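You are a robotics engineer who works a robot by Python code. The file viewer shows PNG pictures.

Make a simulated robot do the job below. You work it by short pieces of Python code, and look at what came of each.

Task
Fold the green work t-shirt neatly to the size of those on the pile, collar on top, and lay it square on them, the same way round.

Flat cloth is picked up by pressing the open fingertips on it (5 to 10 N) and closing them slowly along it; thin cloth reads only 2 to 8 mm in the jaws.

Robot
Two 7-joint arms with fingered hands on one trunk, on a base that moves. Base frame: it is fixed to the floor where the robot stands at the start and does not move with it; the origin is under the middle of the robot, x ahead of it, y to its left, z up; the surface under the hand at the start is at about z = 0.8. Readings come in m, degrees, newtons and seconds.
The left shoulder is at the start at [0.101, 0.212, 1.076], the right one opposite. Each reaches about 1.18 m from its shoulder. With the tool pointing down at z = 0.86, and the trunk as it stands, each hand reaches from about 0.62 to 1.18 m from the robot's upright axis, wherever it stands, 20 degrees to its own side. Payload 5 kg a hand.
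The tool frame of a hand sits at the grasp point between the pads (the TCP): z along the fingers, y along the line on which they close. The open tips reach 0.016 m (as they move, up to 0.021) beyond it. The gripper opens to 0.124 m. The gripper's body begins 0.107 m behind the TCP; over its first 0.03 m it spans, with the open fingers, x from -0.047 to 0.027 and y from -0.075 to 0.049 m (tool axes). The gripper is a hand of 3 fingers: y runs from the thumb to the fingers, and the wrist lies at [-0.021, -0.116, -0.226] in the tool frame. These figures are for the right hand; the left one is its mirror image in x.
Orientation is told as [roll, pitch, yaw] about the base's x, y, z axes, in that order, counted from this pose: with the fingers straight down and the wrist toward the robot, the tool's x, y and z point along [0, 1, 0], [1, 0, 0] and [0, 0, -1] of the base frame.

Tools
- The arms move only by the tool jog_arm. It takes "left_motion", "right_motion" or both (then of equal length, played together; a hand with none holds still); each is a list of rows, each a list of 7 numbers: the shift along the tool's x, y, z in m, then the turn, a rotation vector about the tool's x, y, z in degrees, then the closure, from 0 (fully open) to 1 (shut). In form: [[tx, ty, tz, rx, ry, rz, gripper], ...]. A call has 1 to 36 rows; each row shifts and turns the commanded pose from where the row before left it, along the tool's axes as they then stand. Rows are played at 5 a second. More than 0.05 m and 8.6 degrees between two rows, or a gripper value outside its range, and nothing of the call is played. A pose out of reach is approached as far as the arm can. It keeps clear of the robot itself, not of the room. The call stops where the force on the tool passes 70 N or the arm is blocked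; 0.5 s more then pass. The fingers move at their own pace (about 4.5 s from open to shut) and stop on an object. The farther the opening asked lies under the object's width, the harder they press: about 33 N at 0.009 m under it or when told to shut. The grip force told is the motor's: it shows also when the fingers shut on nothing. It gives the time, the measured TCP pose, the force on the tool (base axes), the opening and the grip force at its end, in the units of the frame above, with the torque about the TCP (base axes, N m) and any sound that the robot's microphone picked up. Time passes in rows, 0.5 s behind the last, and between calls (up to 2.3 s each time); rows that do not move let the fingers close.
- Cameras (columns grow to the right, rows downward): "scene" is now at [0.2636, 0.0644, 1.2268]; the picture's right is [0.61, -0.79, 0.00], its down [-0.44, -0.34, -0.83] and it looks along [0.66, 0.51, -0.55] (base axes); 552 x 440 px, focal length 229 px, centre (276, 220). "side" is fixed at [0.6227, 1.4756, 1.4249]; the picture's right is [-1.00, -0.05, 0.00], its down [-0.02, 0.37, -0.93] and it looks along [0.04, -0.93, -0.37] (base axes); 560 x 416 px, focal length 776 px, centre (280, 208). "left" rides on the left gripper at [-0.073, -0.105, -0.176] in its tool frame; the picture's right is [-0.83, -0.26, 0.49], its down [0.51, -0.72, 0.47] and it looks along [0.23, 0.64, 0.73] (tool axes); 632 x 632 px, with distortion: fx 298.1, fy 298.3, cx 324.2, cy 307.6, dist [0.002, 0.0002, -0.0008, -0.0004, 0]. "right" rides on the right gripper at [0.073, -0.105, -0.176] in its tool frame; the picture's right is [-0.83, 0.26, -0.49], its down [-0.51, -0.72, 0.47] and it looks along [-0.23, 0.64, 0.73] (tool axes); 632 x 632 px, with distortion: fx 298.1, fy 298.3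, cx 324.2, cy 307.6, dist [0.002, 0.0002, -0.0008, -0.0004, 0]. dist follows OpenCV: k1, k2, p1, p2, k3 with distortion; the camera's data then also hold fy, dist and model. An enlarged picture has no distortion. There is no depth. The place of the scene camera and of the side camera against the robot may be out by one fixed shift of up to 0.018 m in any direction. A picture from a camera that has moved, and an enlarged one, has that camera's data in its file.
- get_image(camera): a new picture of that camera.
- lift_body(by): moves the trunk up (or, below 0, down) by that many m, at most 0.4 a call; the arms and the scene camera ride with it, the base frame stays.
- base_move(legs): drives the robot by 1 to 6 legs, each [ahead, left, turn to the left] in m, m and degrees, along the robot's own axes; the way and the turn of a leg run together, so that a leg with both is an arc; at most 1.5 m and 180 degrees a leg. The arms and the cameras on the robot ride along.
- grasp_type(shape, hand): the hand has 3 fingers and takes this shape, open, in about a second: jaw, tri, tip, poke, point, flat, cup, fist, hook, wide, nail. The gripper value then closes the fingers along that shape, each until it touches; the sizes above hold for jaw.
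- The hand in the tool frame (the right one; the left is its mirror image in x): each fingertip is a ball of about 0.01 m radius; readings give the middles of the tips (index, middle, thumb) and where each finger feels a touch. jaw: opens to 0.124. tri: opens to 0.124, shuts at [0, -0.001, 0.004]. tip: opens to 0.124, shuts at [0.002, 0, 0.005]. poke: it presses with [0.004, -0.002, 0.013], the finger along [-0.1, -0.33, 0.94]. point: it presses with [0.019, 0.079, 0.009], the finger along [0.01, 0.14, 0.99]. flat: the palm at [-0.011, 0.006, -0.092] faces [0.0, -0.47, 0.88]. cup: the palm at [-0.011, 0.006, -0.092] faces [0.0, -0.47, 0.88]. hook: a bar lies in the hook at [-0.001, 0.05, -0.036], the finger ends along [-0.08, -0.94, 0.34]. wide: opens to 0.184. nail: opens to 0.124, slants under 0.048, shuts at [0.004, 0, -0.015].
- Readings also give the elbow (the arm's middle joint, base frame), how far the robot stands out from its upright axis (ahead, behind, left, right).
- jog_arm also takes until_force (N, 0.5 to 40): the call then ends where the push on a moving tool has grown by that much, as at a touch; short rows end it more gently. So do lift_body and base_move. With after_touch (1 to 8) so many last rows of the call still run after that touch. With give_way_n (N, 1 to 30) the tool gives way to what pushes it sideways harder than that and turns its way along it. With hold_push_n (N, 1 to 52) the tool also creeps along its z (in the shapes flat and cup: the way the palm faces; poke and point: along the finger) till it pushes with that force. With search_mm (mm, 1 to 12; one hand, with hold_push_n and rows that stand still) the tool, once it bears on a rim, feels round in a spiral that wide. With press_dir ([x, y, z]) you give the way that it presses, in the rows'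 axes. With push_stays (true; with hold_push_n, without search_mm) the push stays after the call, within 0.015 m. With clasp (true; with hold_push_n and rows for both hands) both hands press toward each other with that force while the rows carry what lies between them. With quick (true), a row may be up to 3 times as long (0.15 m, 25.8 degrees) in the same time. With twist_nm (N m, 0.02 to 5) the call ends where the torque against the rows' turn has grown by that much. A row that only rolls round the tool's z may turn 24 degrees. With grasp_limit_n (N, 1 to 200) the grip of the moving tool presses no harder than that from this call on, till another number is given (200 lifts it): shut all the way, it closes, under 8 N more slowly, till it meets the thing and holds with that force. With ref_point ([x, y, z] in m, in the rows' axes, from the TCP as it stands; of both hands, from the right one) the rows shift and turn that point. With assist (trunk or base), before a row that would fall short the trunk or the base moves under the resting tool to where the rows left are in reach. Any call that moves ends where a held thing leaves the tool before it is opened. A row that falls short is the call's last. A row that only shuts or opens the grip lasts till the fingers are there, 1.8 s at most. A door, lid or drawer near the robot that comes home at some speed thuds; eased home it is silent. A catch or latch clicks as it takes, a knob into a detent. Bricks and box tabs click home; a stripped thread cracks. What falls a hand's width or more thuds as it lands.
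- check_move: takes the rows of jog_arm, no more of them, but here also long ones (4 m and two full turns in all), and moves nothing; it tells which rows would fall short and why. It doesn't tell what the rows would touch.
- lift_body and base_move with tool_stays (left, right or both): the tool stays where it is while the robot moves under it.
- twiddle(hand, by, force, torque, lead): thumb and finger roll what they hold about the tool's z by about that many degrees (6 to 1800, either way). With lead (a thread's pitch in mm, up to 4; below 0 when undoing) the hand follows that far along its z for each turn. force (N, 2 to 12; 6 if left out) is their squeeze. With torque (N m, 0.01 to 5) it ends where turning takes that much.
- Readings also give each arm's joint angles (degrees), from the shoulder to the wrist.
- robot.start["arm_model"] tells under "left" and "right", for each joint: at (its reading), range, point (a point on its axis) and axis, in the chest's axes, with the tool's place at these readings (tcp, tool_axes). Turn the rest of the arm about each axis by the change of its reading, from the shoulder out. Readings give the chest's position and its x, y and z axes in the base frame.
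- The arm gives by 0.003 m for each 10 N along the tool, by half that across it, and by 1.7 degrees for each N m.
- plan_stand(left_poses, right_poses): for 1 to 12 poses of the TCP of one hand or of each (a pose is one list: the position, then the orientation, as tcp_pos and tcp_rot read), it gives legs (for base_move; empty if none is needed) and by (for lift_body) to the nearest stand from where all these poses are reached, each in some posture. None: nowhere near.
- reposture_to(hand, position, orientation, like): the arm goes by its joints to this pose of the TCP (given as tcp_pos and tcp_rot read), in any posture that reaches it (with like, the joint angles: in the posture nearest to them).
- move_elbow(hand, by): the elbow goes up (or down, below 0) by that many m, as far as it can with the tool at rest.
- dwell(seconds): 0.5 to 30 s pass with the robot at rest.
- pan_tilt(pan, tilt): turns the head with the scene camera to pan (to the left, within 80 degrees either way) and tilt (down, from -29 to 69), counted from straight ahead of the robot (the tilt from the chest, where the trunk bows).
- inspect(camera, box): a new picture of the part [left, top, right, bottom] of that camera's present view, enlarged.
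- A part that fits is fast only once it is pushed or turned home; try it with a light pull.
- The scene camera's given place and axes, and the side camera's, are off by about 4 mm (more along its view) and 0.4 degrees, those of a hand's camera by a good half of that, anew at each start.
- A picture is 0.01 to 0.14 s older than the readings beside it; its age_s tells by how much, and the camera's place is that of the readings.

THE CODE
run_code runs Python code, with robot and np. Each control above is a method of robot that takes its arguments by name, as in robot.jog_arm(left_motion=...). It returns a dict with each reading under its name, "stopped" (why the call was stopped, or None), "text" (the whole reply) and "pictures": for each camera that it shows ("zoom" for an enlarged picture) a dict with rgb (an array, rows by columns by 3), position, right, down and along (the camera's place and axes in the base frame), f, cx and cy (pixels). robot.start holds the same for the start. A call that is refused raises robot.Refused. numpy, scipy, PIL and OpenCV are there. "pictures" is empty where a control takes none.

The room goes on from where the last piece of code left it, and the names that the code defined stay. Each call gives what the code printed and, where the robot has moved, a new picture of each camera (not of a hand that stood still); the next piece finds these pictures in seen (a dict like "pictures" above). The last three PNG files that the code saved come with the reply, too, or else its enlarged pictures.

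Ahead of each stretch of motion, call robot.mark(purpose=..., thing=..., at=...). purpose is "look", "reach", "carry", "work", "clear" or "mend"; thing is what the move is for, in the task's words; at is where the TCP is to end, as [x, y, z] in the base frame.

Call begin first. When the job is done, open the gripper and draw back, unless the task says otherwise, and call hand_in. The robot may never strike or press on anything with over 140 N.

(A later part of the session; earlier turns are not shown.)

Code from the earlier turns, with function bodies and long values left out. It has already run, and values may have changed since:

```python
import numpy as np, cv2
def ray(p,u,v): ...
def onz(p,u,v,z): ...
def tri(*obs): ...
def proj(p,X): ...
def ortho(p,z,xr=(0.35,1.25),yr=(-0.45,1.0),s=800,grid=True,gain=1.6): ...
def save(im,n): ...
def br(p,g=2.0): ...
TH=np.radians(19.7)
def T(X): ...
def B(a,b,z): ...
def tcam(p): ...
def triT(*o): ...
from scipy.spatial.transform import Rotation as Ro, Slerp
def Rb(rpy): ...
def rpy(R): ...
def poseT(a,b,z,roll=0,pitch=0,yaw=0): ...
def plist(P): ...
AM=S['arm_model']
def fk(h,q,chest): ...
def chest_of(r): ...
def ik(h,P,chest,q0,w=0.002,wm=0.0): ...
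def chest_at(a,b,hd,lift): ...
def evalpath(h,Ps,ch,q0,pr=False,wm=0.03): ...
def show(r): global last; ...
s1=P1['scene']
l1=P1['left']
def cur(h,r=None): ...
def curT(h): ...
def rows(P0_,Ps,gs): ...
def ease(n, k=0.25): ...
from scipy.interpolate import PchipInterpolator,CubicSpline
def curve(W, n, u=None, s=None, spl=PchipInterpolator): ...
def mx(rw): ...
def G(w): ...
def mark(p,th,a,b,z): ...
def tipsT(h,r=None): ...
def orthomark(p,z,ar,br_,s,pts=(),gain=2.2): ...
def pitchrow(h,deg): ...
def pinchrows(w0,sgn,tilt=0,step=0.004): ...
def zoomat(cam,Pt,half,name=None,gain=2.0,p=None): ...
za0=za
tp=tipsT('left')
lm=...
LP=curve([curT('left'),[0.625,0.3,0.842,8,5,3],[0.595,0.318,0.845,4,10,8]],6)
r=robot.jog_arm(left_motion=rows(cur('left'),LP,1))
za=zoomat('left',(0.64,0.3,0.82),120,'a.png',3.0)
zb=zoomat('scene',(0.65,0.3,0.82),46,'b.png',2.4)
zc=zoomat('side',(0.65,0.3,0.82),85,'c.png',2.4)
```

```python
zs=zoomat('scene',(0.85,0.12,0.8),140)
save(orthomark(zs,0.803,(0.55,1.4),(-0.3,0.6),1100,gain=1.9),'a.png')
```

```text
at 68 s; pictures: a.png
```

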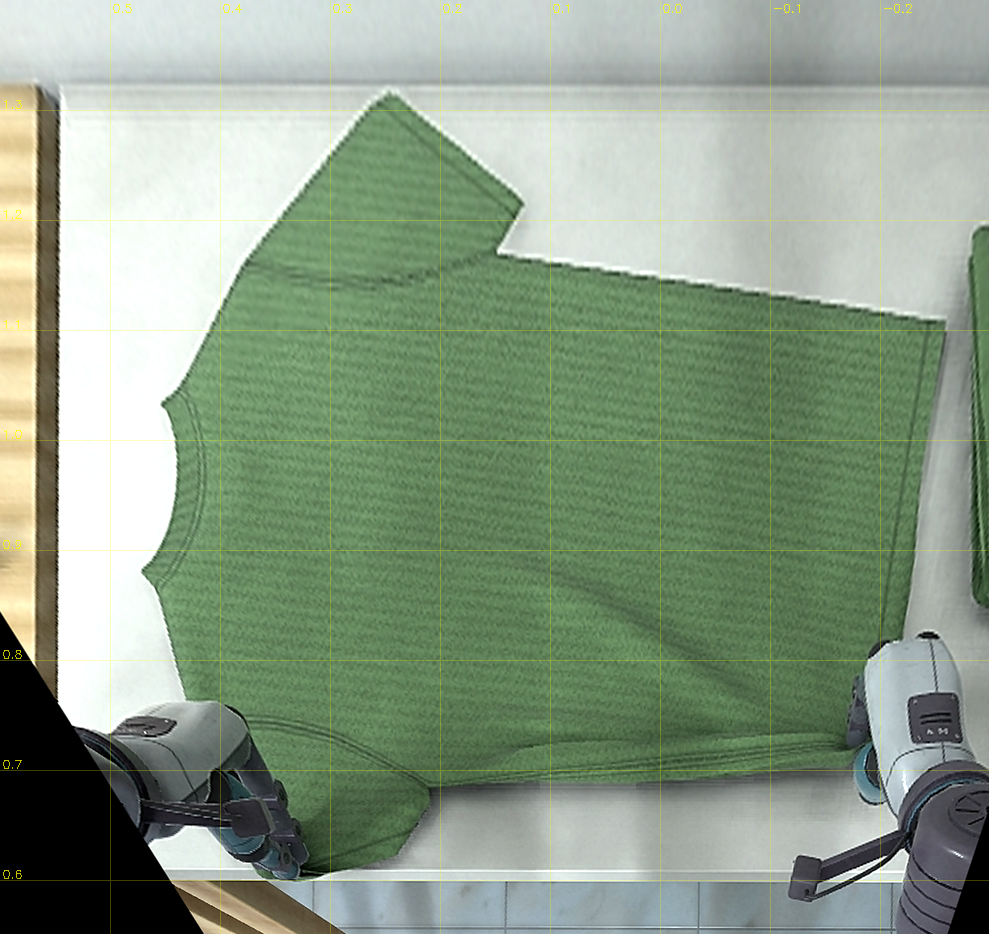

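```python
SO=np.array([0.9275,0.179]);SY=-8.5
def uv(u,v,z,roll=0,pitch=0,yaw=0):
    t=np.radians(SY);U=np.array([np.cos(t),np.sin(t)]);V=np.array([-np.sin(t),np.cos(t)])
    p=SO+u*U+v*V;return [p[0],p[1],z,roll,pitch,yaw+SY]
def touv(P):
    t=np.radians(SY);U=np.array([np.cos(t),np.sin(t)]);V=np.array([-np.sin(t),np.cos(t)])
    d=np.array(P[:2])-SO;return np.array([d@U,d@V])
def orthoS(p,z,ur=(-0.3,0.45),vr=(-0.5,0.4),s=1200,gain=1.9,pts=(),lines=(-0.138,0.138)):
    t=np.radians(SY);M=np.array([[np.cos(t),np.sin(t),0],[-np.sin(t),np.cos(t),0],[0,0,1]])
    q=tcam(p);q['position']=M@(q['position']-np.r_[SO,0])
    for k in ('right','down','along'): q[k]=M@q[k]
    im=ortho(q,z,ur,vr,s=s,gain=gain)
    for l in lines:
        r_=int((ur[1]-l)*s)
        for x in range(0,im.shape[1],16): cv2.line(im,(x,r_),(x+5,r_),(255,0,0),1)
    for P in pts:
        w=touv(P);cv2.circle(im,(int((vr[1]-w[1])*s),int((ur[1]-w[0])*s)),max(2,int(0.003*s)),(255,0,0),1)
    return im
mark('work','green work t-shirt: fold the near side in',1.0,0.256,0.835)
n=22;u_=[0,0.25,0.5,0.75,1]
LP=curve([curT('left'),uv(-0.275,0.086,0.945,2,10,10),uv(-0.138,0.086,0.99,0,14,2),uv(-0.01,0.087,0.935,0,22,-5),uv(0.052,0.088,0.84,0,30,-10)],n,u=u_,spl=CubicSpline)
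RP=curve([curT('right'),uv(-0.162,-0.386,0.855,0,-6,6),uv(-0.132,-0.386,0.868,0,8,3),uv(-0.095,-0.387,0.86,0,20,0),uv(-0.062,-0.39,0.838,0,28,0)],n,u=u_,spl=CubicSpline)
print(np.round([np.linalg.norm(a[0]-b[0]) for a,b in zip(LP,RP)],3))
lm=rows(cur('left'),LP,1);rm=rows(cur('right'),RP,1);print(mx(lm),mx(rm))
ck=robot.check_move(left_motion=lm,right_motion=rm)['text'];print(ck[:200])
if ck.startswith('every'):
    r=robot.jog_arm(left_motion=lm,right_motion=rm);show(r)
    zs=zoomat('scene',(0.92,0.1,0.8),130)
    save(orthoS(zs,0.805),'a.png')
    zoomat('left',(0.96,0.26,0.82),150,'b.png',3);zoomat('right',(0.79,-0.18,0.82),130,'c.png',3);
```

```text
[0.507 0.506 0.505 0.503 0.5   0.496 0.493 0.491 0.489 0.488 0.488 0.487
 0.487 0.487 0.487 0.488 0.489 0.49  0.491 0.491 0.491 0.491]
(np.float64(0.036), np.float64(2.7)) (np.float64(0.01), np.float64(3.5))
every row is in reach
left fingertips at the last pose, as now bent (base frame): [[0.848, 0.57, 0.833], [0.849, 0.594, 0.832], [0.838, 0.579, 0.84]]
right fingertips at the last pose, as now bent (ba
stopped None t 73.3
left T [0.9924 0.2586 0.8393] rot [ -0.1  30.  -18.6] F [-0.2  0.6  0. ] w 0.0 g 12.0 
   q [81.7, 22.8, -36.5, 53.1, 43.4, -91.4, -6.2] elb [0.58 0.35 1.06] 
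   tips [[-0.0082, 0.0041, 0.0052], [0.0159, 0.005, 0.0054], [0.002, -0.0085, 0.0043]]
right T [ 0.8085 -0.1978  0.8385] rot [-0.1 27.6 -8.5] F [0.4 0.3 0.2] w 0.0035 g 14.8 
   q [92.5, 44.3, -82.1, 98.6, 65.1, -80.8, 63.2] elb [ 0.52 -0.55  1.14] 
   tips [[0.0089, 0.009, 0.005], [-0.0154, 0.008, 0.0037], [0.0005, -0.01, 0.0024]]
at 74 s; pictures: scene, right, left, side, a.png, b.png, c.png
```

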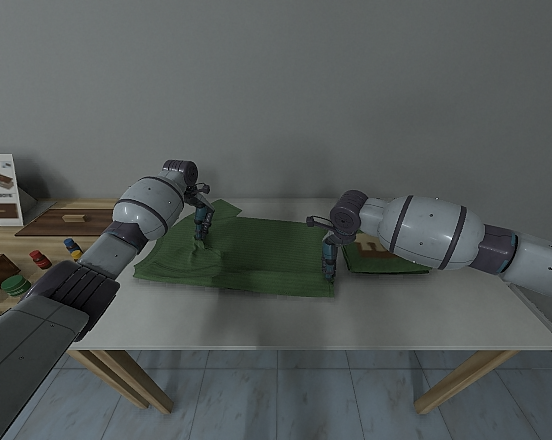

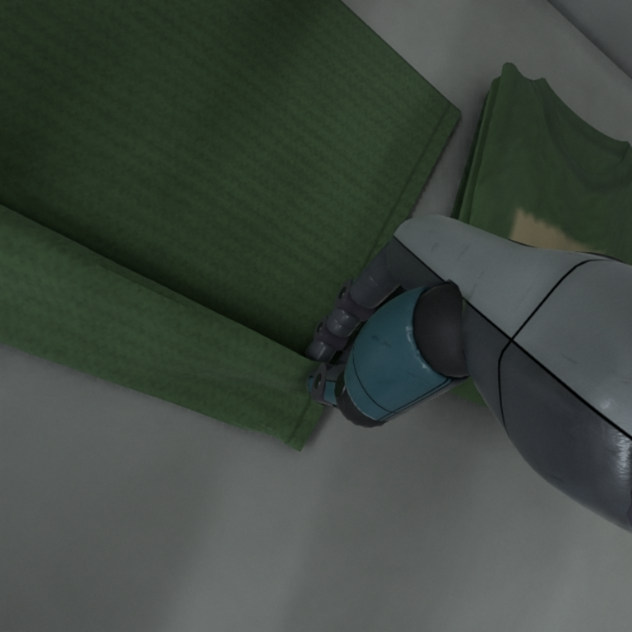

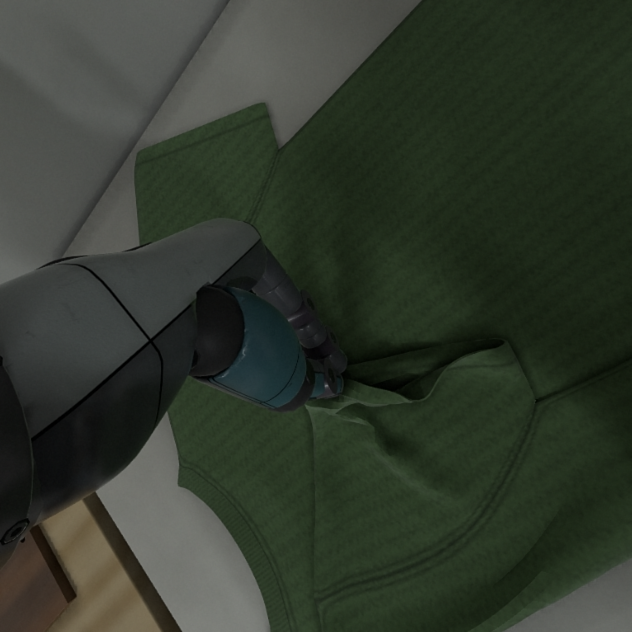

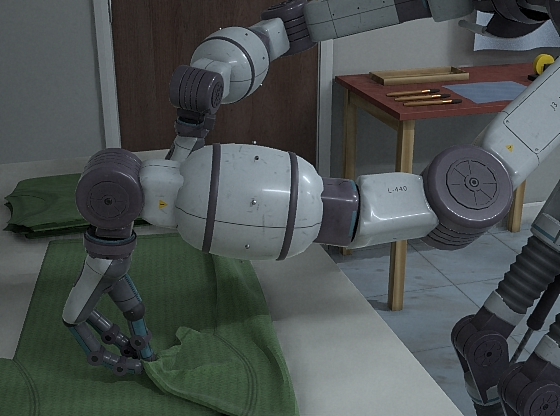

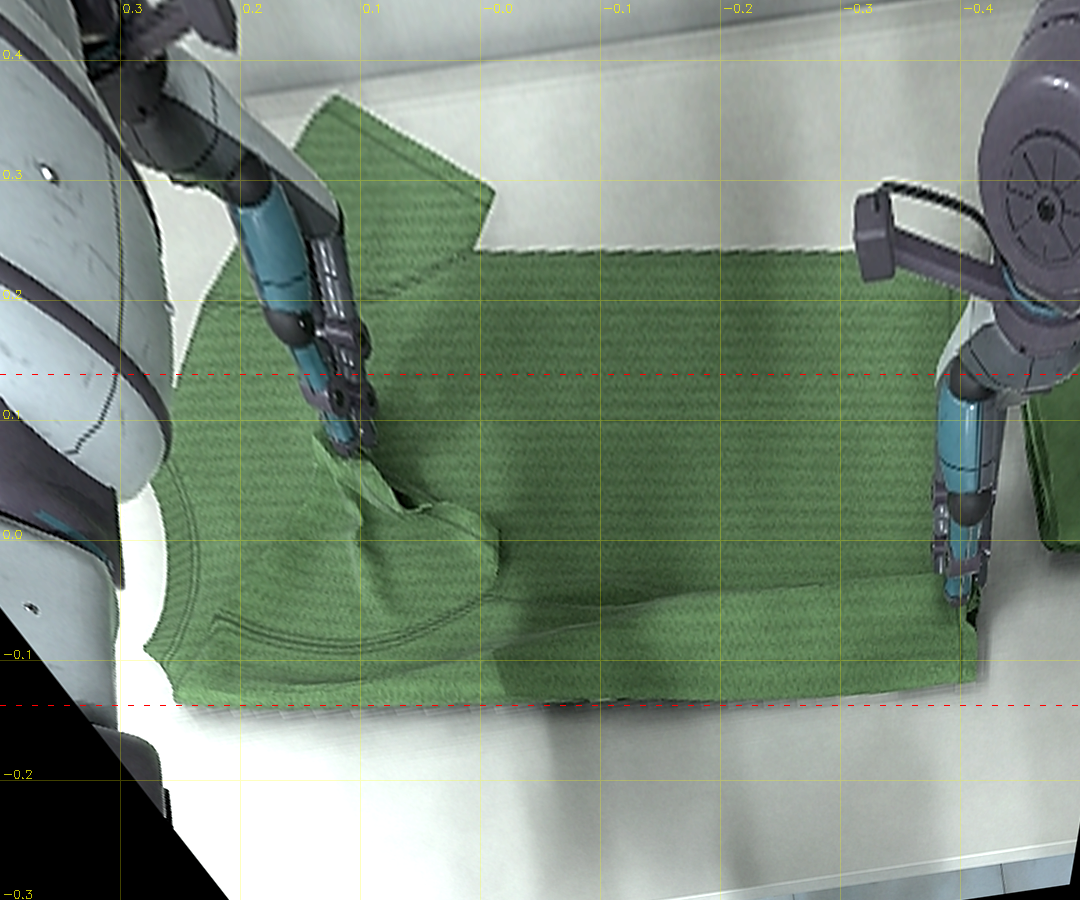

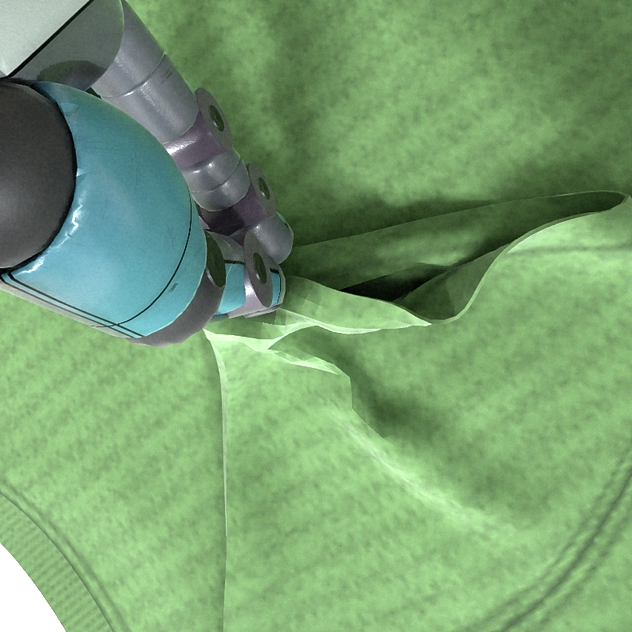

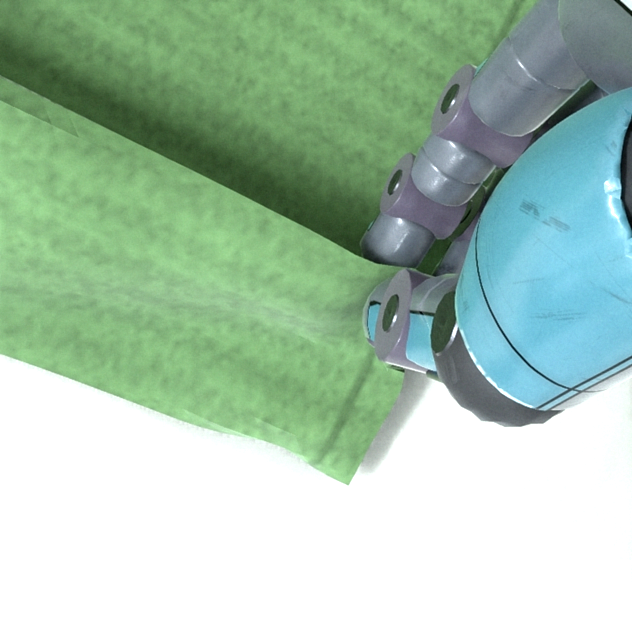

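```python
L1=uv(0.056,0.09,0.831,0,30,-10);R1=uv(-0.075,-0.388,0.834,0,26,0)
LP=curve([curT('left'),L1],3);RP=curve([curT('right'),R1],3)
r=robot.jog_arm(left_motion=rows(cur('left'),LP,1),right_motion=rows(cur('right'),RP,1));last=r
mark('clear','green work t-shirt',1.06,0.25,0.92)
go=G(0.024)
n=9
LP=curve([curT('left'),uv(0.085,0.09,0.85,0,24,-10),uv(0.125,0.09,0.92,0,0,-20)],n)
RP=curve([curT('right'),uv(-0.045,-0.386,0.846,0,22,0),uv(0.04,-0.378,0.91,0,0,0)],n)
lm=[[0,0,-0.003,0,0,0,go]]+rows(cur('left'),LP,go);rm=[[0,0,-0.002,0,0,0,go]]+rows(cur('right'),RP,go);print(mx(lm),mx(rm))
r=robot.jog_arm(left_motion=lm,right_motion=rm);show(r)
zs=zoomat('scene',(0.92,0.1,0.8),130)
save(orthoS(zs,0.805),'a.png')
zoomat('scene',(0.92,0.25,0.81),55,'b.png',2.2);zoomat('right',(0.78,-0.18,0.81),150,'c.png',3);
```

```text
(np.float64(0.018), np.float64(5.7)) (np.float64(0.022), np.float64(4.4))
stopped None t 77.2
left T [1.0662 0.2499 0.923 ] rot [  0.1  -0.1 -28.6] F [-0.3 -0.1  0. ] w 0.0242 g 0.1 
   q [77.5, 26.8, -27.0, 64.5, 50.5, -72.4, -18.0] elb [0.55 0.38 1.04] 
   tips [[-0.009, 0.0214, 0.0055], [0.0163, 0.0227, 0.0043], [0.0008, -0.0226, 0.0032]]
right T [ 0.9115 -0.201   0.9118] rot [-0.1  0.1 -8.5] F [-0.5 -0.4 -0.1] w 0.0246 g 0.0 
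   q [94.9, 44.6, -81.0, 102.5, 41.2, -74.2, 70.6] elb [ 0.52 -0.55  1.16] 
   tips [[0.0081, 0.022, 0.0049], [-0.0154, 0.0205, 0.0052], [-0.0003, -0.0228, 0.0032]]
at 77 s; pictures: scene, right, left, side, a.png, b.png, c.png
```

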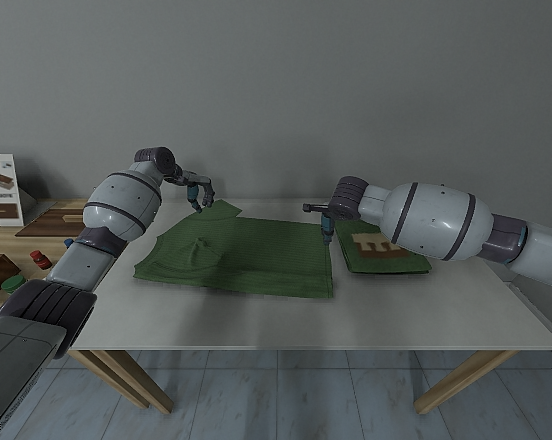

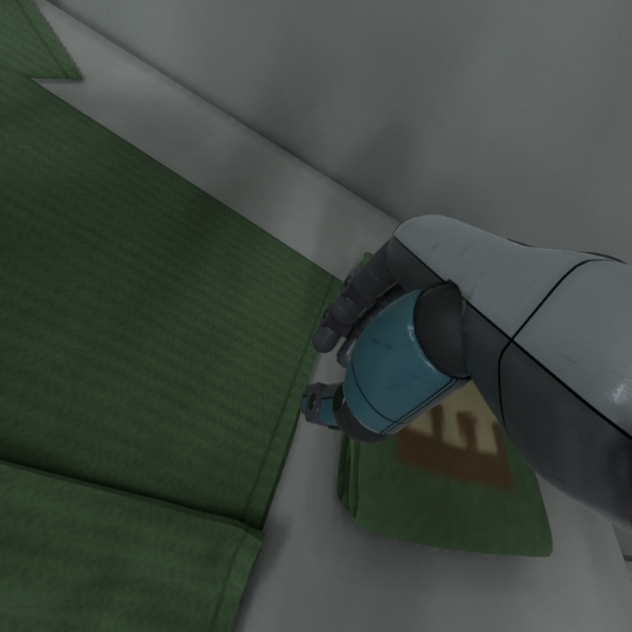

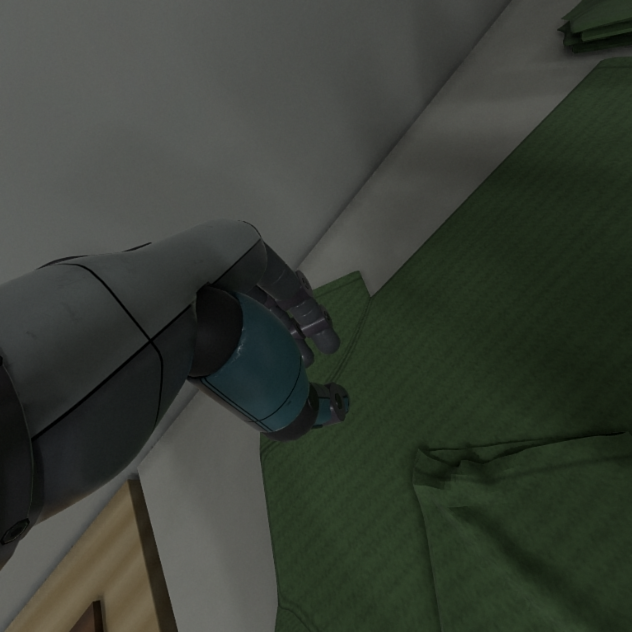

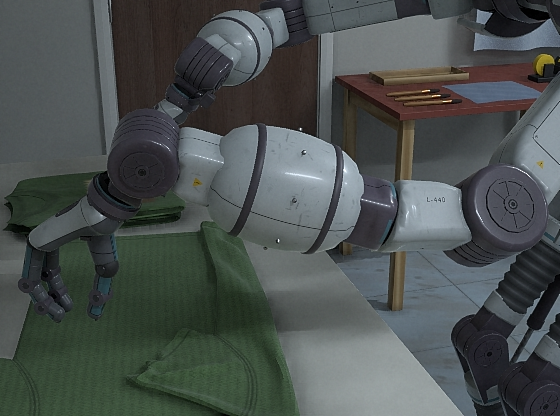

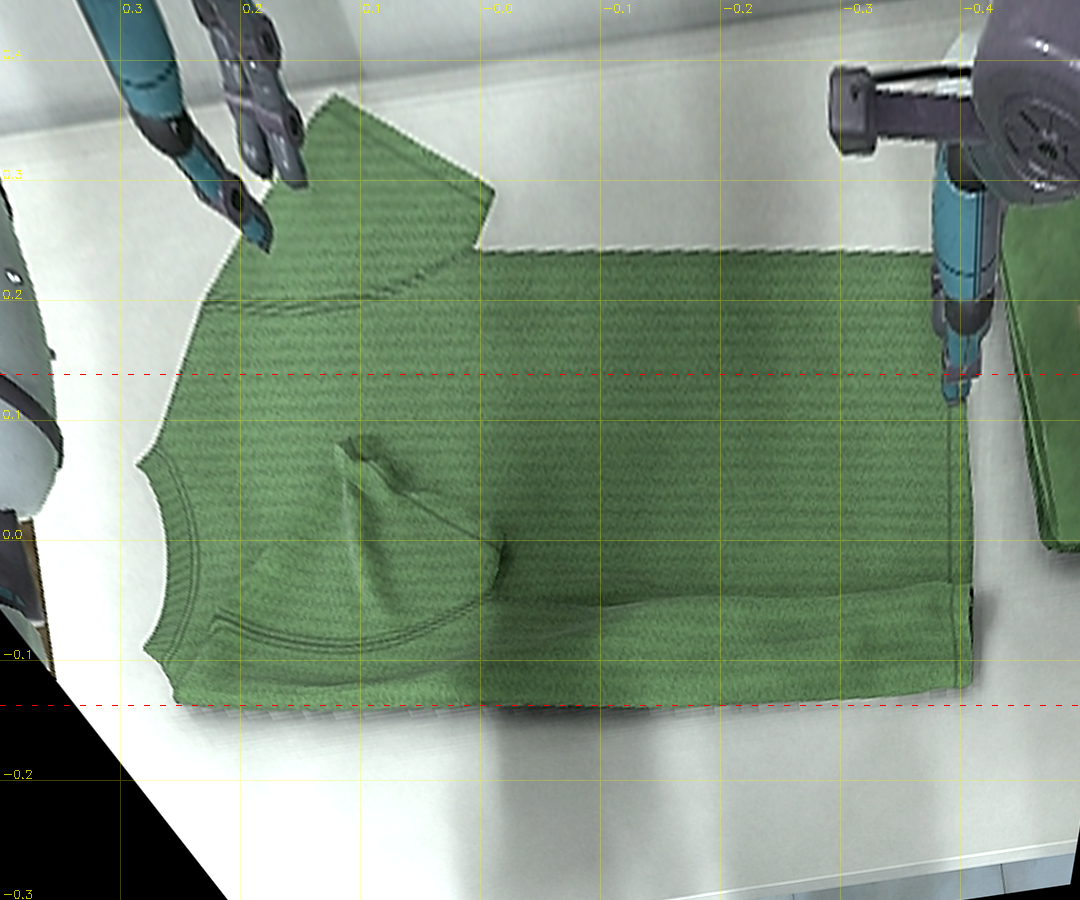

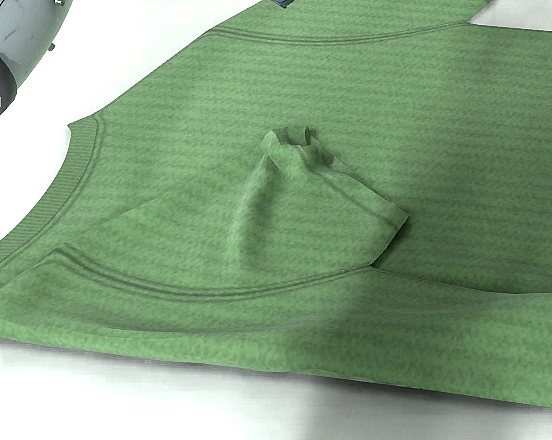

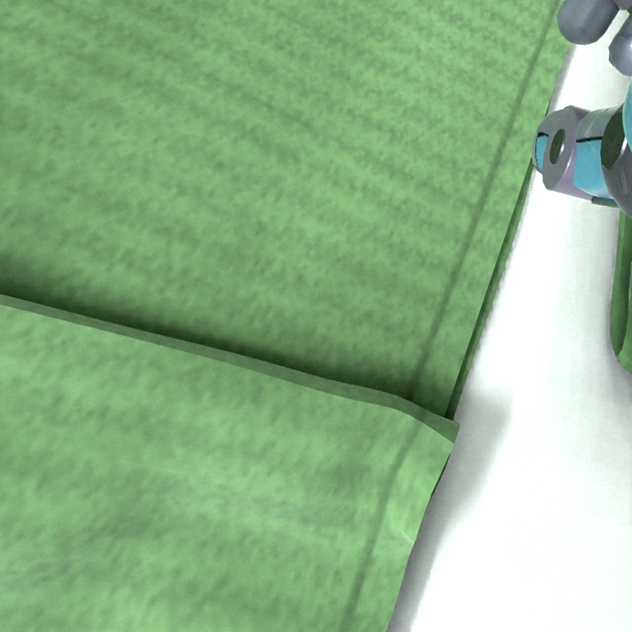

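```python
cp,cR=chest_of(last);rx,ry,rh=last['robot x, y, heading']
Rz=Ro.from_euler('z',rh,degrees=True).as_matrix()
C0=(Rz.T@(cp-[rx,ry,0]),Rz.T@cR)
def segd(p1,q1,p2,q2):
    t=np.linspace(0,1,12)[:,None];A=p1+t*(q1-p1);Bq=p2+t*(q2-p2)
    return np.sqrt(((A[:,None]-Bq[None])**2).sum(-1)).min()
def caps(h,q,ch):
    p,R,pts=fk(h,q,ch);s=1 if h=='right' else -1
    e,w=pts[3],pts[5];f0=pts[4]
    return [(pts[1],e,0.065),(f0+(w-f0)*0.1,f0+(w-f0)*0.45,0.085),(f0,w,0.05),(w,p+R@[-0.01*s,-0.02,-0.12],0.055),(p+R@[0,0,-0.1],p+R@[0,0,-0.03],0.05),(p+R@[0.073*s,-0.105,-0.176],p+R@[0,-0.06,-0.17],0.025)]
def ev2(Ls,Rs,ch,ql,qr,pr=False):
    out=[];ql=np.array(ql,float);qr=np.array(qr,float);err=0;mm=999;cl=9
    for L,R_ in zip(Ls,Rs):
        ql,e1,a1,p1=ik('left',poseT(*L),ch,ql,wm=0.02);qr,e2,a2,p2=ik('right',poseT(*R_),ch,qr,wm=0.02)
        d=min(segd(a[0],a[1],b[0],b[1])-a[2]-b[2] for a in caps('left',ql,ch) for b in caps('right',qr,ch))
        lo,hi=np.array(AM['left']['range']).T
        m=min(np.minimum(ql-lo,hi-ql).min(),np.minimum(qr-lo,hi-qr).min())
        err=max(err,e1+a1*0.003,e2+a2*0.003);mm=min(mm,m);cl=min(cl,d)
        if pr: print(ql.round(0),round(e1,3),T(p1[3]).round(2),'|',qr.round(0),round(e2,3),T(p2[3]).round(2),'clr',round(d,3))
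    return (round(float(err),3),int(mm),round(float(cl),3))
FF=([[1.262,0.245,0.815,0,0,-25],uv(0.135,0.115,0.98,0,-15,0),uv(-0.04,0.115,0.84,0,-35,10)],[uv(0.22,-0.37,0.82),uv(0.135,-0.37,0.87,0,-15),uv(0.07,-0.37,0.835,0,-35)])
def hem(far_left,yaw,r0,r1,ax='roll'):
    F=[];N=[]
    for v,z,rr in ((-0.385,0.825,r0),(-0.25,0.95,r0*0.75+r1*0.25),(-0.08,1.0,(r0+r1)/2),(0.1,0.95,r0*0.25+r1*0.75),(0.22,0.86,r1)):
        for lst,u,yw in ((F,0.115,yaw[0]),(N,-0.115,yaw[1])):
            R=Ro.from_euler('z',SY,degrees=True)*Ro.from_euler('x',-rr,degrees=True)*Ro.from_euler('z',yw,degrees=True)
            w=uv(u,v,z);lst.append(w[:3]+list(R.as_euler('xyz',degrees=True)))
    return (F,N) if far_left else (N,F)
PU=([uv(0.10,-0.06,0.835,0,30,-90),uv(0.10,0.0,1.0,0,10,-90),uv(0.10,0.1,1.19,0,0,-90)],[uv(-0.10,-0.06,0.835,0,30,-90),uv(-0.10,0.0,1.0,0,10,-90),uv(-0.10,0.1,1.19,0,0,-90)])
ql=last['left_joint angles'];qr=last['right_joint angles']
import time;t0=time.time()
for st in [(0.27,0.0,0),(0.27,0.12,0),(0.24,0.1,-15),(0.24,0.25,-25),(0.24,0.35,-40)]:
    ch=chest_at(*st,0)
    print(st,'far',ev2(*FF,ch,ql,qr),'hemLfar',ev2(*hem(True,(0,0),0,40),ch,ql,qr),'hemRfar',ev2(*hem(False,(0,0),0,40),ch,ql,qr),'pick',ev2(*PU,ch,ql,qr),round(time.time()-t0))
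```

```text
(0.27, 0.0, 0) far (0.0, 17, 0.272) hemLfar (0.111, 2, -0.034) hemRfar (0.125, 2, 0.018) pick (0.033, 2, -0.04) 4
(0.27, 0.12, 0) far (0.0, 16, 0.272) hemLfar (0.022, 2, -0.041) hemRfar (0.033, 2, 0.048) pick (0.013, 2, -0.021) 8
(0.24, 0.1, -15) far (0.0, 13, 0.272) hemLfar (0.126, 2, 0.016) hemRfar (0.159, 2, 0.01) pick (0.023, 2, -0.001) 12
(0.24, 0.25, -25) far (0.0, 12, 0.272) hemLfar (0.063, 2, 0.059) hemRfar (0.116, 2, -0.035) pick (0.003, 2, 0.002) 16
(0.24, 0.35, -40) far (0.006, 7, 0.272) hemLfar (0.062, 2, 0.064) hemRfar (0.149, 2, -0.061) pick (0.0, 2, 0.004) 20
at 77 s; pictures: none, as the robot has not moved
```

```python
o,d=ray(seen['side'],452,340);o=T(o);d=T(d)
for b_ in (0.1,0.03,-0.03): print((o+d*(b_-o[1])/d[1]).round(3))
for st in [(0.28,0.15,0),(0.28,0.25,-10),(0.28,0.3,-25),(0.28,0.05,10)]:
    ch=chest_at(*st,0)
    print(st,'far',ev2(*FF,ch,ql,qr),'pick',ev2(*PU,ch,ql,qr))
    for fl,yw in ((True,(0,0)),(True,(-45,-45)),(True,(-45,45)),(False,(0,0)),(False,(45,45)),(False,(45,-45)),(False,(90,90))):
        print('    ',fl,yw,ev2(*hem(fl,yw,0,30),ch,ql,qr))
```

```text
[0.426 0.1   0.67 ]
[0.383 0.03  0.621]
[ 0.347 -0.03   0.579]
(0.28, 0.15, 0) far (0.0, 15, 0.272) pick (0.01, 2, -0.012)
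     True (0, 0) (0.031, 2, -0.024)
     True (-45, -45) (0.061, 2, -0.057)
     True (-45, 45) (0.0, 2, 0.02)
     False (0, 0) (0.0, 5, 0.043)
     False (45, 45) (0.05, 2, 0.039)
     False (45, -45) (0.0, 10, 0.052)
     False (90, 90) (0.155, 2, 0.047)
(0.28, 0.25, -10) far (0.0, 14, 0.272) pick (0.054, 2, -0.029)
     True (0, 0) (0.0, 2, 0.018)
     True (-45, -45) (0.052, 2, -0.026)
     True (-45, 45) (0.0, 10, 0.052)
     False (0, 0) (0.0, 2, -0.001)
     False (45, 45) (0.063, 2, 0.006)
     False (45, -45) (0.0, 9, 0.052)
     False (90, 90) (0.049, 2, -0.037)
(0.28, 0.3, -25) far (0.0, 10, 0.272) pick (0.012, 2, -0.003)
     True (0, 0) (0.0, 2, 0.049)
     True (-45, -45) (0.095, 2, 0.029)
     True (-45, 45) (0.0, 10, 0.052)
     False (0, 0) (0.037, 2, -0.041)
     False (45, 45) (0.063, 2, -0.032)
     False (45, -45) (0.003, 2, 0.049)
     False (90, 90) (0.039, 2, -0.106)
(0.28, 0.05, 10) far (0.0, 15, 0.272) pick (0.041, 2, -0.043)
     True (0, 0) (0.042, 2, -0.071)
     True (-45, -45) (0.068, 2, -0.083)
     True (-45, 45) (0.031, 2, -0.021)
     False (0, 0) (0.0, 4, 0.063)
     False (45, 45) (0.046, 2, 0.053)
     False (45, -45) (0.0, 14, 0.052)
     False (90, 90) (0.131, 2, 0.038)
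at 77 s; pictures: none, as the robot has not moved
```

```python
s_=seen['scene']
print('feet',[T(onz(s1,u,v,0)).round(3) for u,v in ((168,413),(147,407),(420,414))])
print('leg tops',[T(onz(s1,u,v,0.6)).round(3) for u,v in ((112,352),(85,352),(495,352))])
print('left cam feet',[T(onz(l1,u,v,0)).round(3) for u,v in ((520,458),(487,463))])
print('side red',0)
PU=([uv(0.11,-0.06,0.835,0,30,-98),uv(0.11,0.0,0.95,0,10,-98)],[uv(-0.11,-0.06,0.835,0,30,-82),uv(-0.11,0.0,0.95,0,10,-82)])
for st in [(0.26,0.25,-25),(0.25,0.28,-25),(0.26,0.22,-20),(0.26,0.25,-30)]:
    ch=chest_at(*st,0)
    print(st,'far',ev2(*FF,ch,ql,qr),'hem',ev2(*hem(True,(-45,45),0,30),ch,ql,qr),'hem45',ev2(*hem(True,(-45,45),0,45),ch,ql,qr),'pick',ev2(*PU,ch,ql,qr))
ch=chest_at(0.26,0.25,-25,0)
ev2(*FF,ch,ql,qr,True);ev2(*hem(True,(-45,45),0,40),ch,ql,qr,True);ev2(*PU,ch,ql,qr,True)
```

```text
feet [array([0.643, 0.495, 0.   ]), array([ 0.666,  0.608, -0.   ]), array([ 0.635, -0.733,  0.   ])]
leg tops [array([0.678, 0.524, 0.6  ]), array([0.678, 0.616, 0.6  ]), array([ 0.674, -0.775,  0.6  ])]
left cam feet [array([0.625, 0.513, 0.   ]), array([0.649, 0.625, 0.   ])]
side red 0
(0.26, 0.25, -25) far (0.0, 10, 0.272) hem (0.0, 4, 0.052) hem45 (0.03, 2, 0.052) pick (0.0, 3, 0.026)
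(0.25, 0.28, -25) far (0.0, 12, 0.272) hem (0.0, 7, 0.052) hem45 (0.007, 2, 0.04) pick (0.0, 5, 0.026)
(0.26, 0.22, -20) far (0.0, 11, 0.272) hem (0.0, 5, 0.049) hem45 (0.022, 2, 0.031) pick (0.005, 2, 0.026)
(0.26, 0.25, -30) far (0.0, 8, 0.272) hem (0.01, 2, 0.052) hem45 (0.062, 2, 0.052) pick (0.0, 5, 0.026)
[ 68.  37. -32.  68.  41. -60.  11.] 0.0 [0.79 0.54 1.01] | [ 87.  23. -67.  64.  48. -54.  25.] 0.0 [ 0.53 -0.28  1.08] clr 0.293
[ 64.  63. -43. 119.  26. -75.  65.] 0.0 [0.74 0.72 1.11] | [ 75.  36. -60.  93.  29. -52.  40.] 0.0 [ 0.41 -0.34  1.03] clr 0.293
[ 17.  48. -30. 134. -35. -78.  80.] 0.0 [0.54 0.73 0.94] | [ 53.  40. -49. 104.  -5. -36.  56.] 0.0 [ 0.29 -0.32  0.95] clr 0.272
[ 85.  14. -71.  74.  42. -59.  30.] 0.0 [0.82 0.32 1.05] | [ 69.  57. -61. 110.  76. -52. -18.] 0.0 [ 0.26 -0.41  1.08] clr 0.052
[ 87.  35. -66.  96.  53. -57.  32.] 0.0 [0.85 0.48 1.1 ] | [ 93.  48. -77. 124.  64. -68.  12.] 0.0 [ 0.39 -0.41  1.16] clr 0.052
[ 77.  55. -53. 106.  70. -47.  20.] 0.0 [0.79 0.65 1.11] | [113.  23. -93. 121.  63. -77.  36.] 0.0 [ 0.57 -0.3   1.26] clr 0.052
[ 40.  57. -12. 101.  93. -48. -15.] 0.0 [0.67 0.73 1.03] | [ 114.   -5. -100.  104.   63.  -84.   45.] 0.0 [ 0.69 -0.1   1.27] clr 0.052
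[ 30.  40.  13.  85. 101. -66. -40.] 0.0 [0.6  0.67 0.92] | [  85.  -21.  -90.   83.   35. -103.   27.] 0.008 [0.66 0.06 1.06] clr 0.038
[ 96.  37. -84.  82.  80. -77. -37.] 0.0 [0.86 0.49 1.15] | [ 99.  19. -97. 108.  70. -90. 157.] 0.0 [ 0.58 -0.26  1.15] clr 0.026
[ 95.  51. -72.  90.  98. -74. -47.] 0.0 [0.84 0.6  1.18] | [ 126.   -2. -111.  104.   92.  -93.  169.] 0.0 [ 0.67 -0.12  1.36] clr 0.046
at 77 s; pictures: none, as the robot has not moved
```

```python
def base_now():
    x,y,h=last['robot x, y, heading'];p=T([x,y,0]);return p[0],p[1],h-np.degrees(TH)
def leg_to(a,b,hd):
    a0,b0,h0=base_now();dh=np.radians(hd-h0);t=np.radians(h0)
    d=np.array([[np.cos(t),np.sin(t)],[-np.sin(t),np.cos(t)]])@np.array([a-a0,b-b0])
    if abs(dh)>1e-3:
        M=np.array([[np.sin(dh),-(1-np.cos(dh))],[1-np.cos(dh),np.sin(dh)]])/dh
        d=np.linalg.solve(M,d)
    return [float(d[0]),float(d[1]),float(np.degrees(dh))]
st=(0.245,0.225,-22)
ch=chest_at(*st,0)
print(st,'far',ev2(*FF,ch,ql,qr),'hem',ev2(*hem(True,(-45,45),0,30),ch,ql,qr),'pick',ev2(*PU,ch,ql,qr))
lg=leg_to(*st);print(base_now(),lg)
mark('reach','green work t-shirt: far sleeve and far hem corner',1.26,0.245,0.815)
r=robot.base_move(legs=[lg],tool_stays='both');show(r);print(base_now())
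r=robot.pan_tilt(pan=12,tilt=42);last=r
```

```text
(0.245, 0.225, -22) far (0.0, 12, 0.272) hem (0.0, 4, 0.049) pick (0.0, 2, 0.026)
(np.float64(0.1166113107347544), np.float64(-0.029113093424137367), np.float64(-0.3999999999999986)) [0.07704146625726951, 0.27584161190143874, -21.6]
stopped None t 83.5
left T [1.0661 0.251  0.9221] rot [ -0.1  -0.1 -28.2] F [ 0.   0.  -0.2] w 0.0242 g 0.1 
   q [52.9, 42.4, -18.4, 106.2, 40.0, -81.0, 19.0] elb [0.69 0.61 0.97] 
   tips [[-0.009, 0.0214, 0.0055], [0.0163, 0.0227, 0.0043], [0.0008, -0.0226, 0.0032]]
right T [ 0.9127 -0.1994  0.9119] rot [-0.1  0.1 -8.3] F [-0.2 -0.3  0.1] w 0.0246 g 0.1 
   q [95.7, 47.3, -82.2, 104.0, 48.9, -61.5, 50.3] elb [ 0.41 -0.42  1.17] 
   tips [[0.0081, 0.022, 0.0049], [-0.0154, 0.0205, 0.0052], [-0.0003, -0.0228, 0.0032]]
(np.float64(0.24272434236399676), np.float64(0.22165194252242698), np.float64(-21.9))
at 85 s; pictures: scene, side
```

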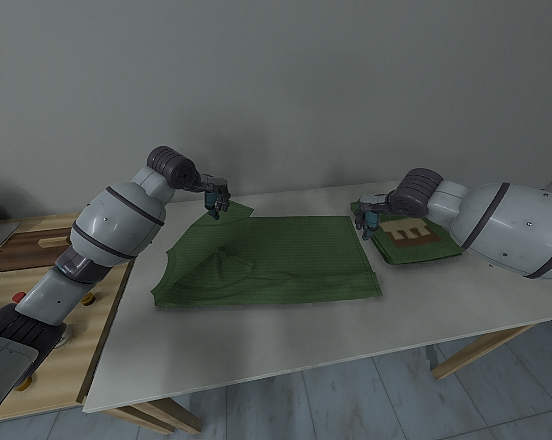

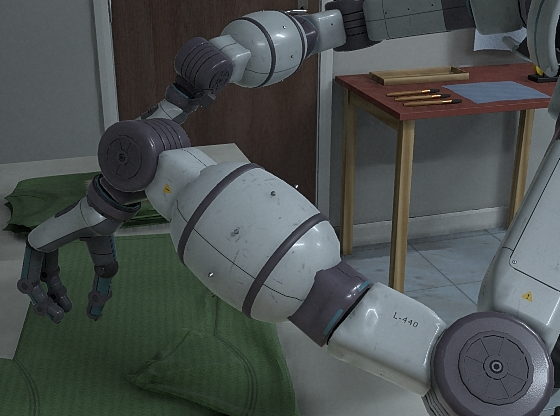

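```python
r=robot.move_elbow(hand='left',by=0.2);show(r)
n=12
LP=curve([curT('left'),[1.2,0.245,0.895,0,0,-26],[1.248,0.243,0.845,0,0,-25]],n)
RP=curve([curT('right'),uv(0.17,-0.372,0.885),uv(0.215,-0.37,0.84)],n)
g2=G(0.023)
lm=rows(cur('left'),LP,g2);rm=rows(cur('right'),RP,g2);print(mx(lm),mx(rm))
ck=robot.check_move(left_motion=lm,right_motion=rm)['text'];print(ck[:200])
if ck.startswith('every'):
    r=robot.jog_arm(left_motion=lm,right_motion=rm);show(r)
    pl=robot.get_image(camera='left')['pictures']['left'];pr_=robot.get_image(camera='right')['pictures']['right']
    save(orthomark(pl,0.80,(1.1,1.4),(0.08,0.4),2200,tipsT('left'),gain=2.6),'a.png')
    save(orthoS(pr_,0.803,(0.08,0.34),(-0.48,-0.2),2400,2.8,tipsT('right')),'b.png')
    zoomat('scene',(1.27,0.24,0.84),40,'c.png',2)
```

```text
stopped None t 87.0
left T [1.0659 0.2506 0.9221] rot [ -0.2   0.  -28.1] F [ 0.1 -0.  -0.2] w 0.0242 g 0.1 
   q [87.2, 63.7, -71.5, 106.1, 53.6, -57.9, 41.9] elb [0.74 0.7  1.17] 
   tips [[-0.009, 0.0214, 0.0055], [0.0163, 0.0227, 0.0043], [0.0008, -0.0226, 0.0032]]
right T [ 0.9124 -0.1994  0.9117] rot [-0.1  0.1 -8.3] F [-0.5 -0.5  0.2] w 0.0246 g 0.0 
   q [95.6, 47.3, -82.2, 104.0, 48.9, -61.4, 50.3] elb [ 0.41 -0.42  1.17] 
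   tips [[0.0081, 0.022, 0.0049], [-0.0154, 0.0205, 0.0052], [-0.0003, -0.0228, 0.0032]]
(np.float64(0.024), np.float64(0.4)) (np.float64(0.023), np.float64(0.1))
every row is in reach
left fingertips at the last pose, as now bent (base frame): [[1.115, 0.638, 0.841], [1.117, 0.663, 0.842], [1.071, 0.652, 0.843]]
right fingertips at the last pose, as now bent (
stopped None t 89.9
left T [1.2478 0.2426 0.8462] rot [  0.2  -0.1 -25.4] F [-0.2 -0.2  0. ] w 0.0242 g 0.1 
   q [88.8, 46.5, -71.3, 68.4, 60.6, -48.3, 22.2] elb [0.8  0.58 1.13] 
   tips [[-0.009, 0.0214, 0.0053], [0.0163, 0.0227, 0.0043], [0.0008, -0.0226, 0.0032]]
right T [ 1.0853 -0.2197  0.8402] rot [ 0.   0.2 -8.3] F [-0.5 -0.3  0.1] w 0.0242 g 0.1 
   q [95.3, 27.3, -82.6, 67.2, 54.9, -50.2, 34.8] elb [ 0.54 -0.33  1.14] 
   tips [[0.0085, 0.0213, 0.0047], [-0.0154, 0.0205, 0.0052], [0.0004, -0.0223, 0.0033]]
at 90 s; pictures: scene, right, left, side, a.png, b.png, c.png
```

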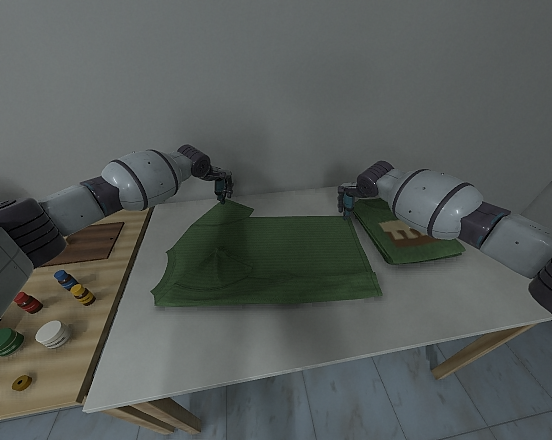

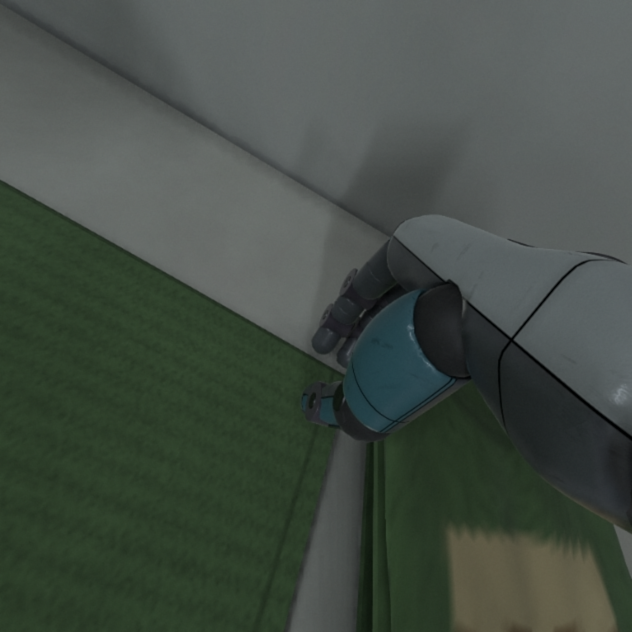

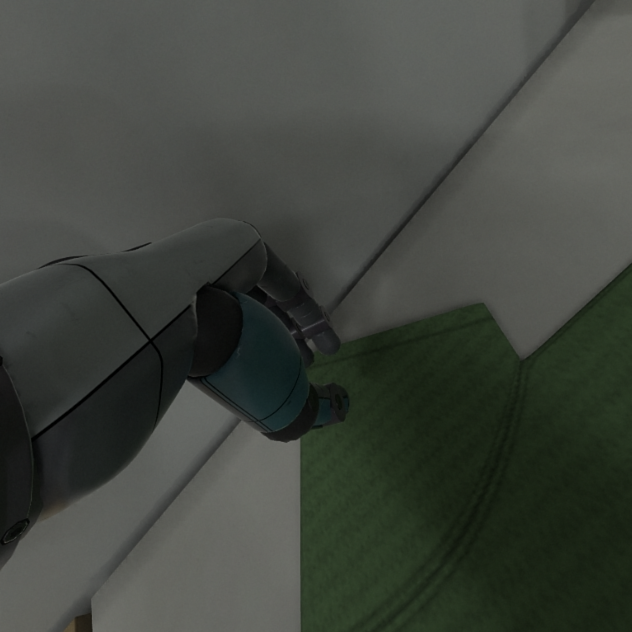

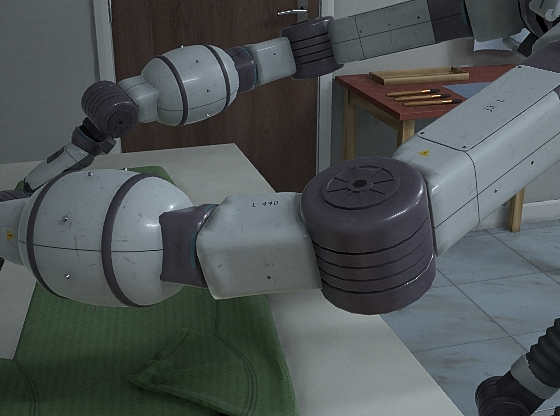

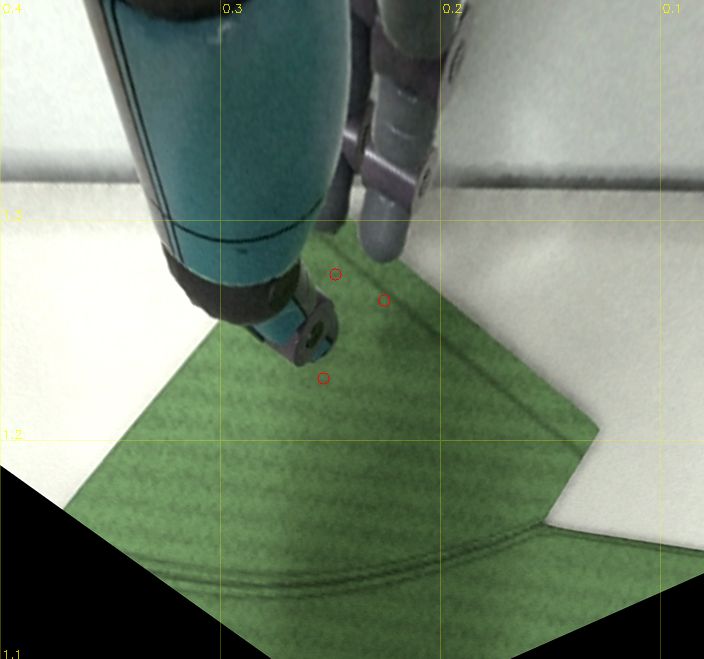

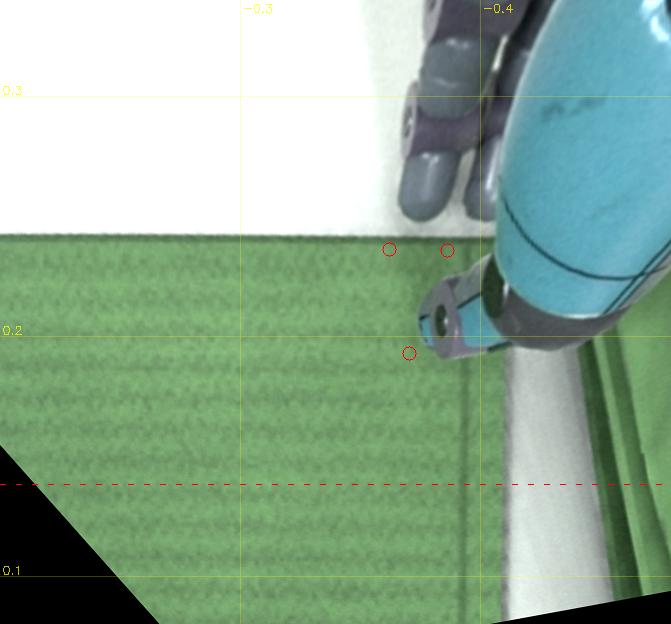

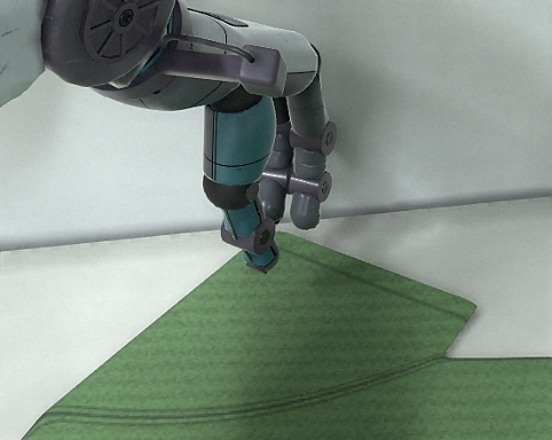

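```python
LP=curve([curT('left'),[1.258,0.243,0.826,0,0,-25],[1.258,0.243,0.812,0,0,-25]],6,s=np.linspace(0,1,7)[1:])
RP=curve([curT('right'),uv(0.219,-0.371,0.826,0,-0.3),uv(0.219,-0.371,0.812,0,-0.3)],6,s=np.linspace(0,1,7)[1:])
r=robot.jog_arm(left_motion=rows(cur('left'),LP,g2),right_motion=rows(cur('right'),RP,g2),until_force=2.5);show(r)
mark('work','green work t-shirt: pinch up the far side',1.25,0.245,0.815)
st_=[[0,0,0,0,0,0,g2]]*5
r=robot.jog_arm(left_motion=st_,right_motion=st_,hold_push_n=6);show(r)
for h in ('left','right'):
    R=cur(h)[1];print(h,'F tool',(R.T@r[h+'_wrist_force']).round(1),'tq tool',(R.T@r[h+'_wrist_torque']).round(3))
zoomat('left',(1.26,0.243,0.81),80,'a.png',3);zoomat('right',(1.09,-0.22,0.81),80,'b.png',3);
```

```text
stopped stopped in row 6 (right hand): the force on the tool changed by as much as was asked; the commanded pose now lies on the row's line, as far along as the tool got t 91.9
left T [1.2582 0.2431 0.8205] rot [ -0.3  -0.2 -24.9] F [-0.3  0.  -0.1] w 0.0242 g 0.0 
   q [88.1, 44.6, -72.1, 64.2, 61.7, -45.6, 20.7] elb [0.8  0.56 1.12] 
   tips [[-0.009, 0.0214, 0.0053], [0.0163, 0.0227, 0.0043], [0.0008, -0.0226, 0.0032]]
right T [ 1.0898 -0.2196  0.8206] rot [ 0.  -0.3 -8.8] F [-0.4 -0.1  1. ] w 0.0242 g 0.0 
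   q [93.9, 26.3, -82.3, 65.2, 53.4, -48.7, 35.2] elb [ 0.55 -0.32  1.12] 
   tips [[0.0085, 0.0213, 0.0047], [-0.0154, 0.0205, 0.0052], [0.0004, -0.0223, 0.0033]]
stopped None t 93.3
left T [1.258  0.2437 0.8135] rot [ -0.3  -0.3 -24.8] F [-0.4  0.3  4.7] w 0.0242 g 0.0 
   q [87.5, 44.2, -72.0, 63.3, 61.7, -44.9, 20.3] elb [0.81 0.56 1.12] 
   tips [[-0.009, 0.0214, 0.0053], [0.0163, 0.0227, 0.0043], [0.0008, -0.0226, 0.0032]]
right T [ 1.0895 -0.219   0.8203] rot [ 0.  -0.4 -8.8] F [-0.3  0.5  7.7] w 0.0222 g 0.0 
   q [93.8, 26.1, -82.3, 65.0, 53.3, -48.5, 35.1] elb [ 0.55 -0.32  1.12] 
   tips [[0.0085, 0.0213, 0.0047], [-0.0154, 0.0205, 0.0052], [-0.0004, -0.0212, 0.0041]]
left F tool [ 0.  -0.5 -4.7] tq tool [ 0.06  -0.005 -0.   ]
right F tool [ 0.5 -0.4 -7.7] tq tool [0.106 0.031 0.   ]
at 93 s; pictures: scene, right, left, side, a.png, b.png
```

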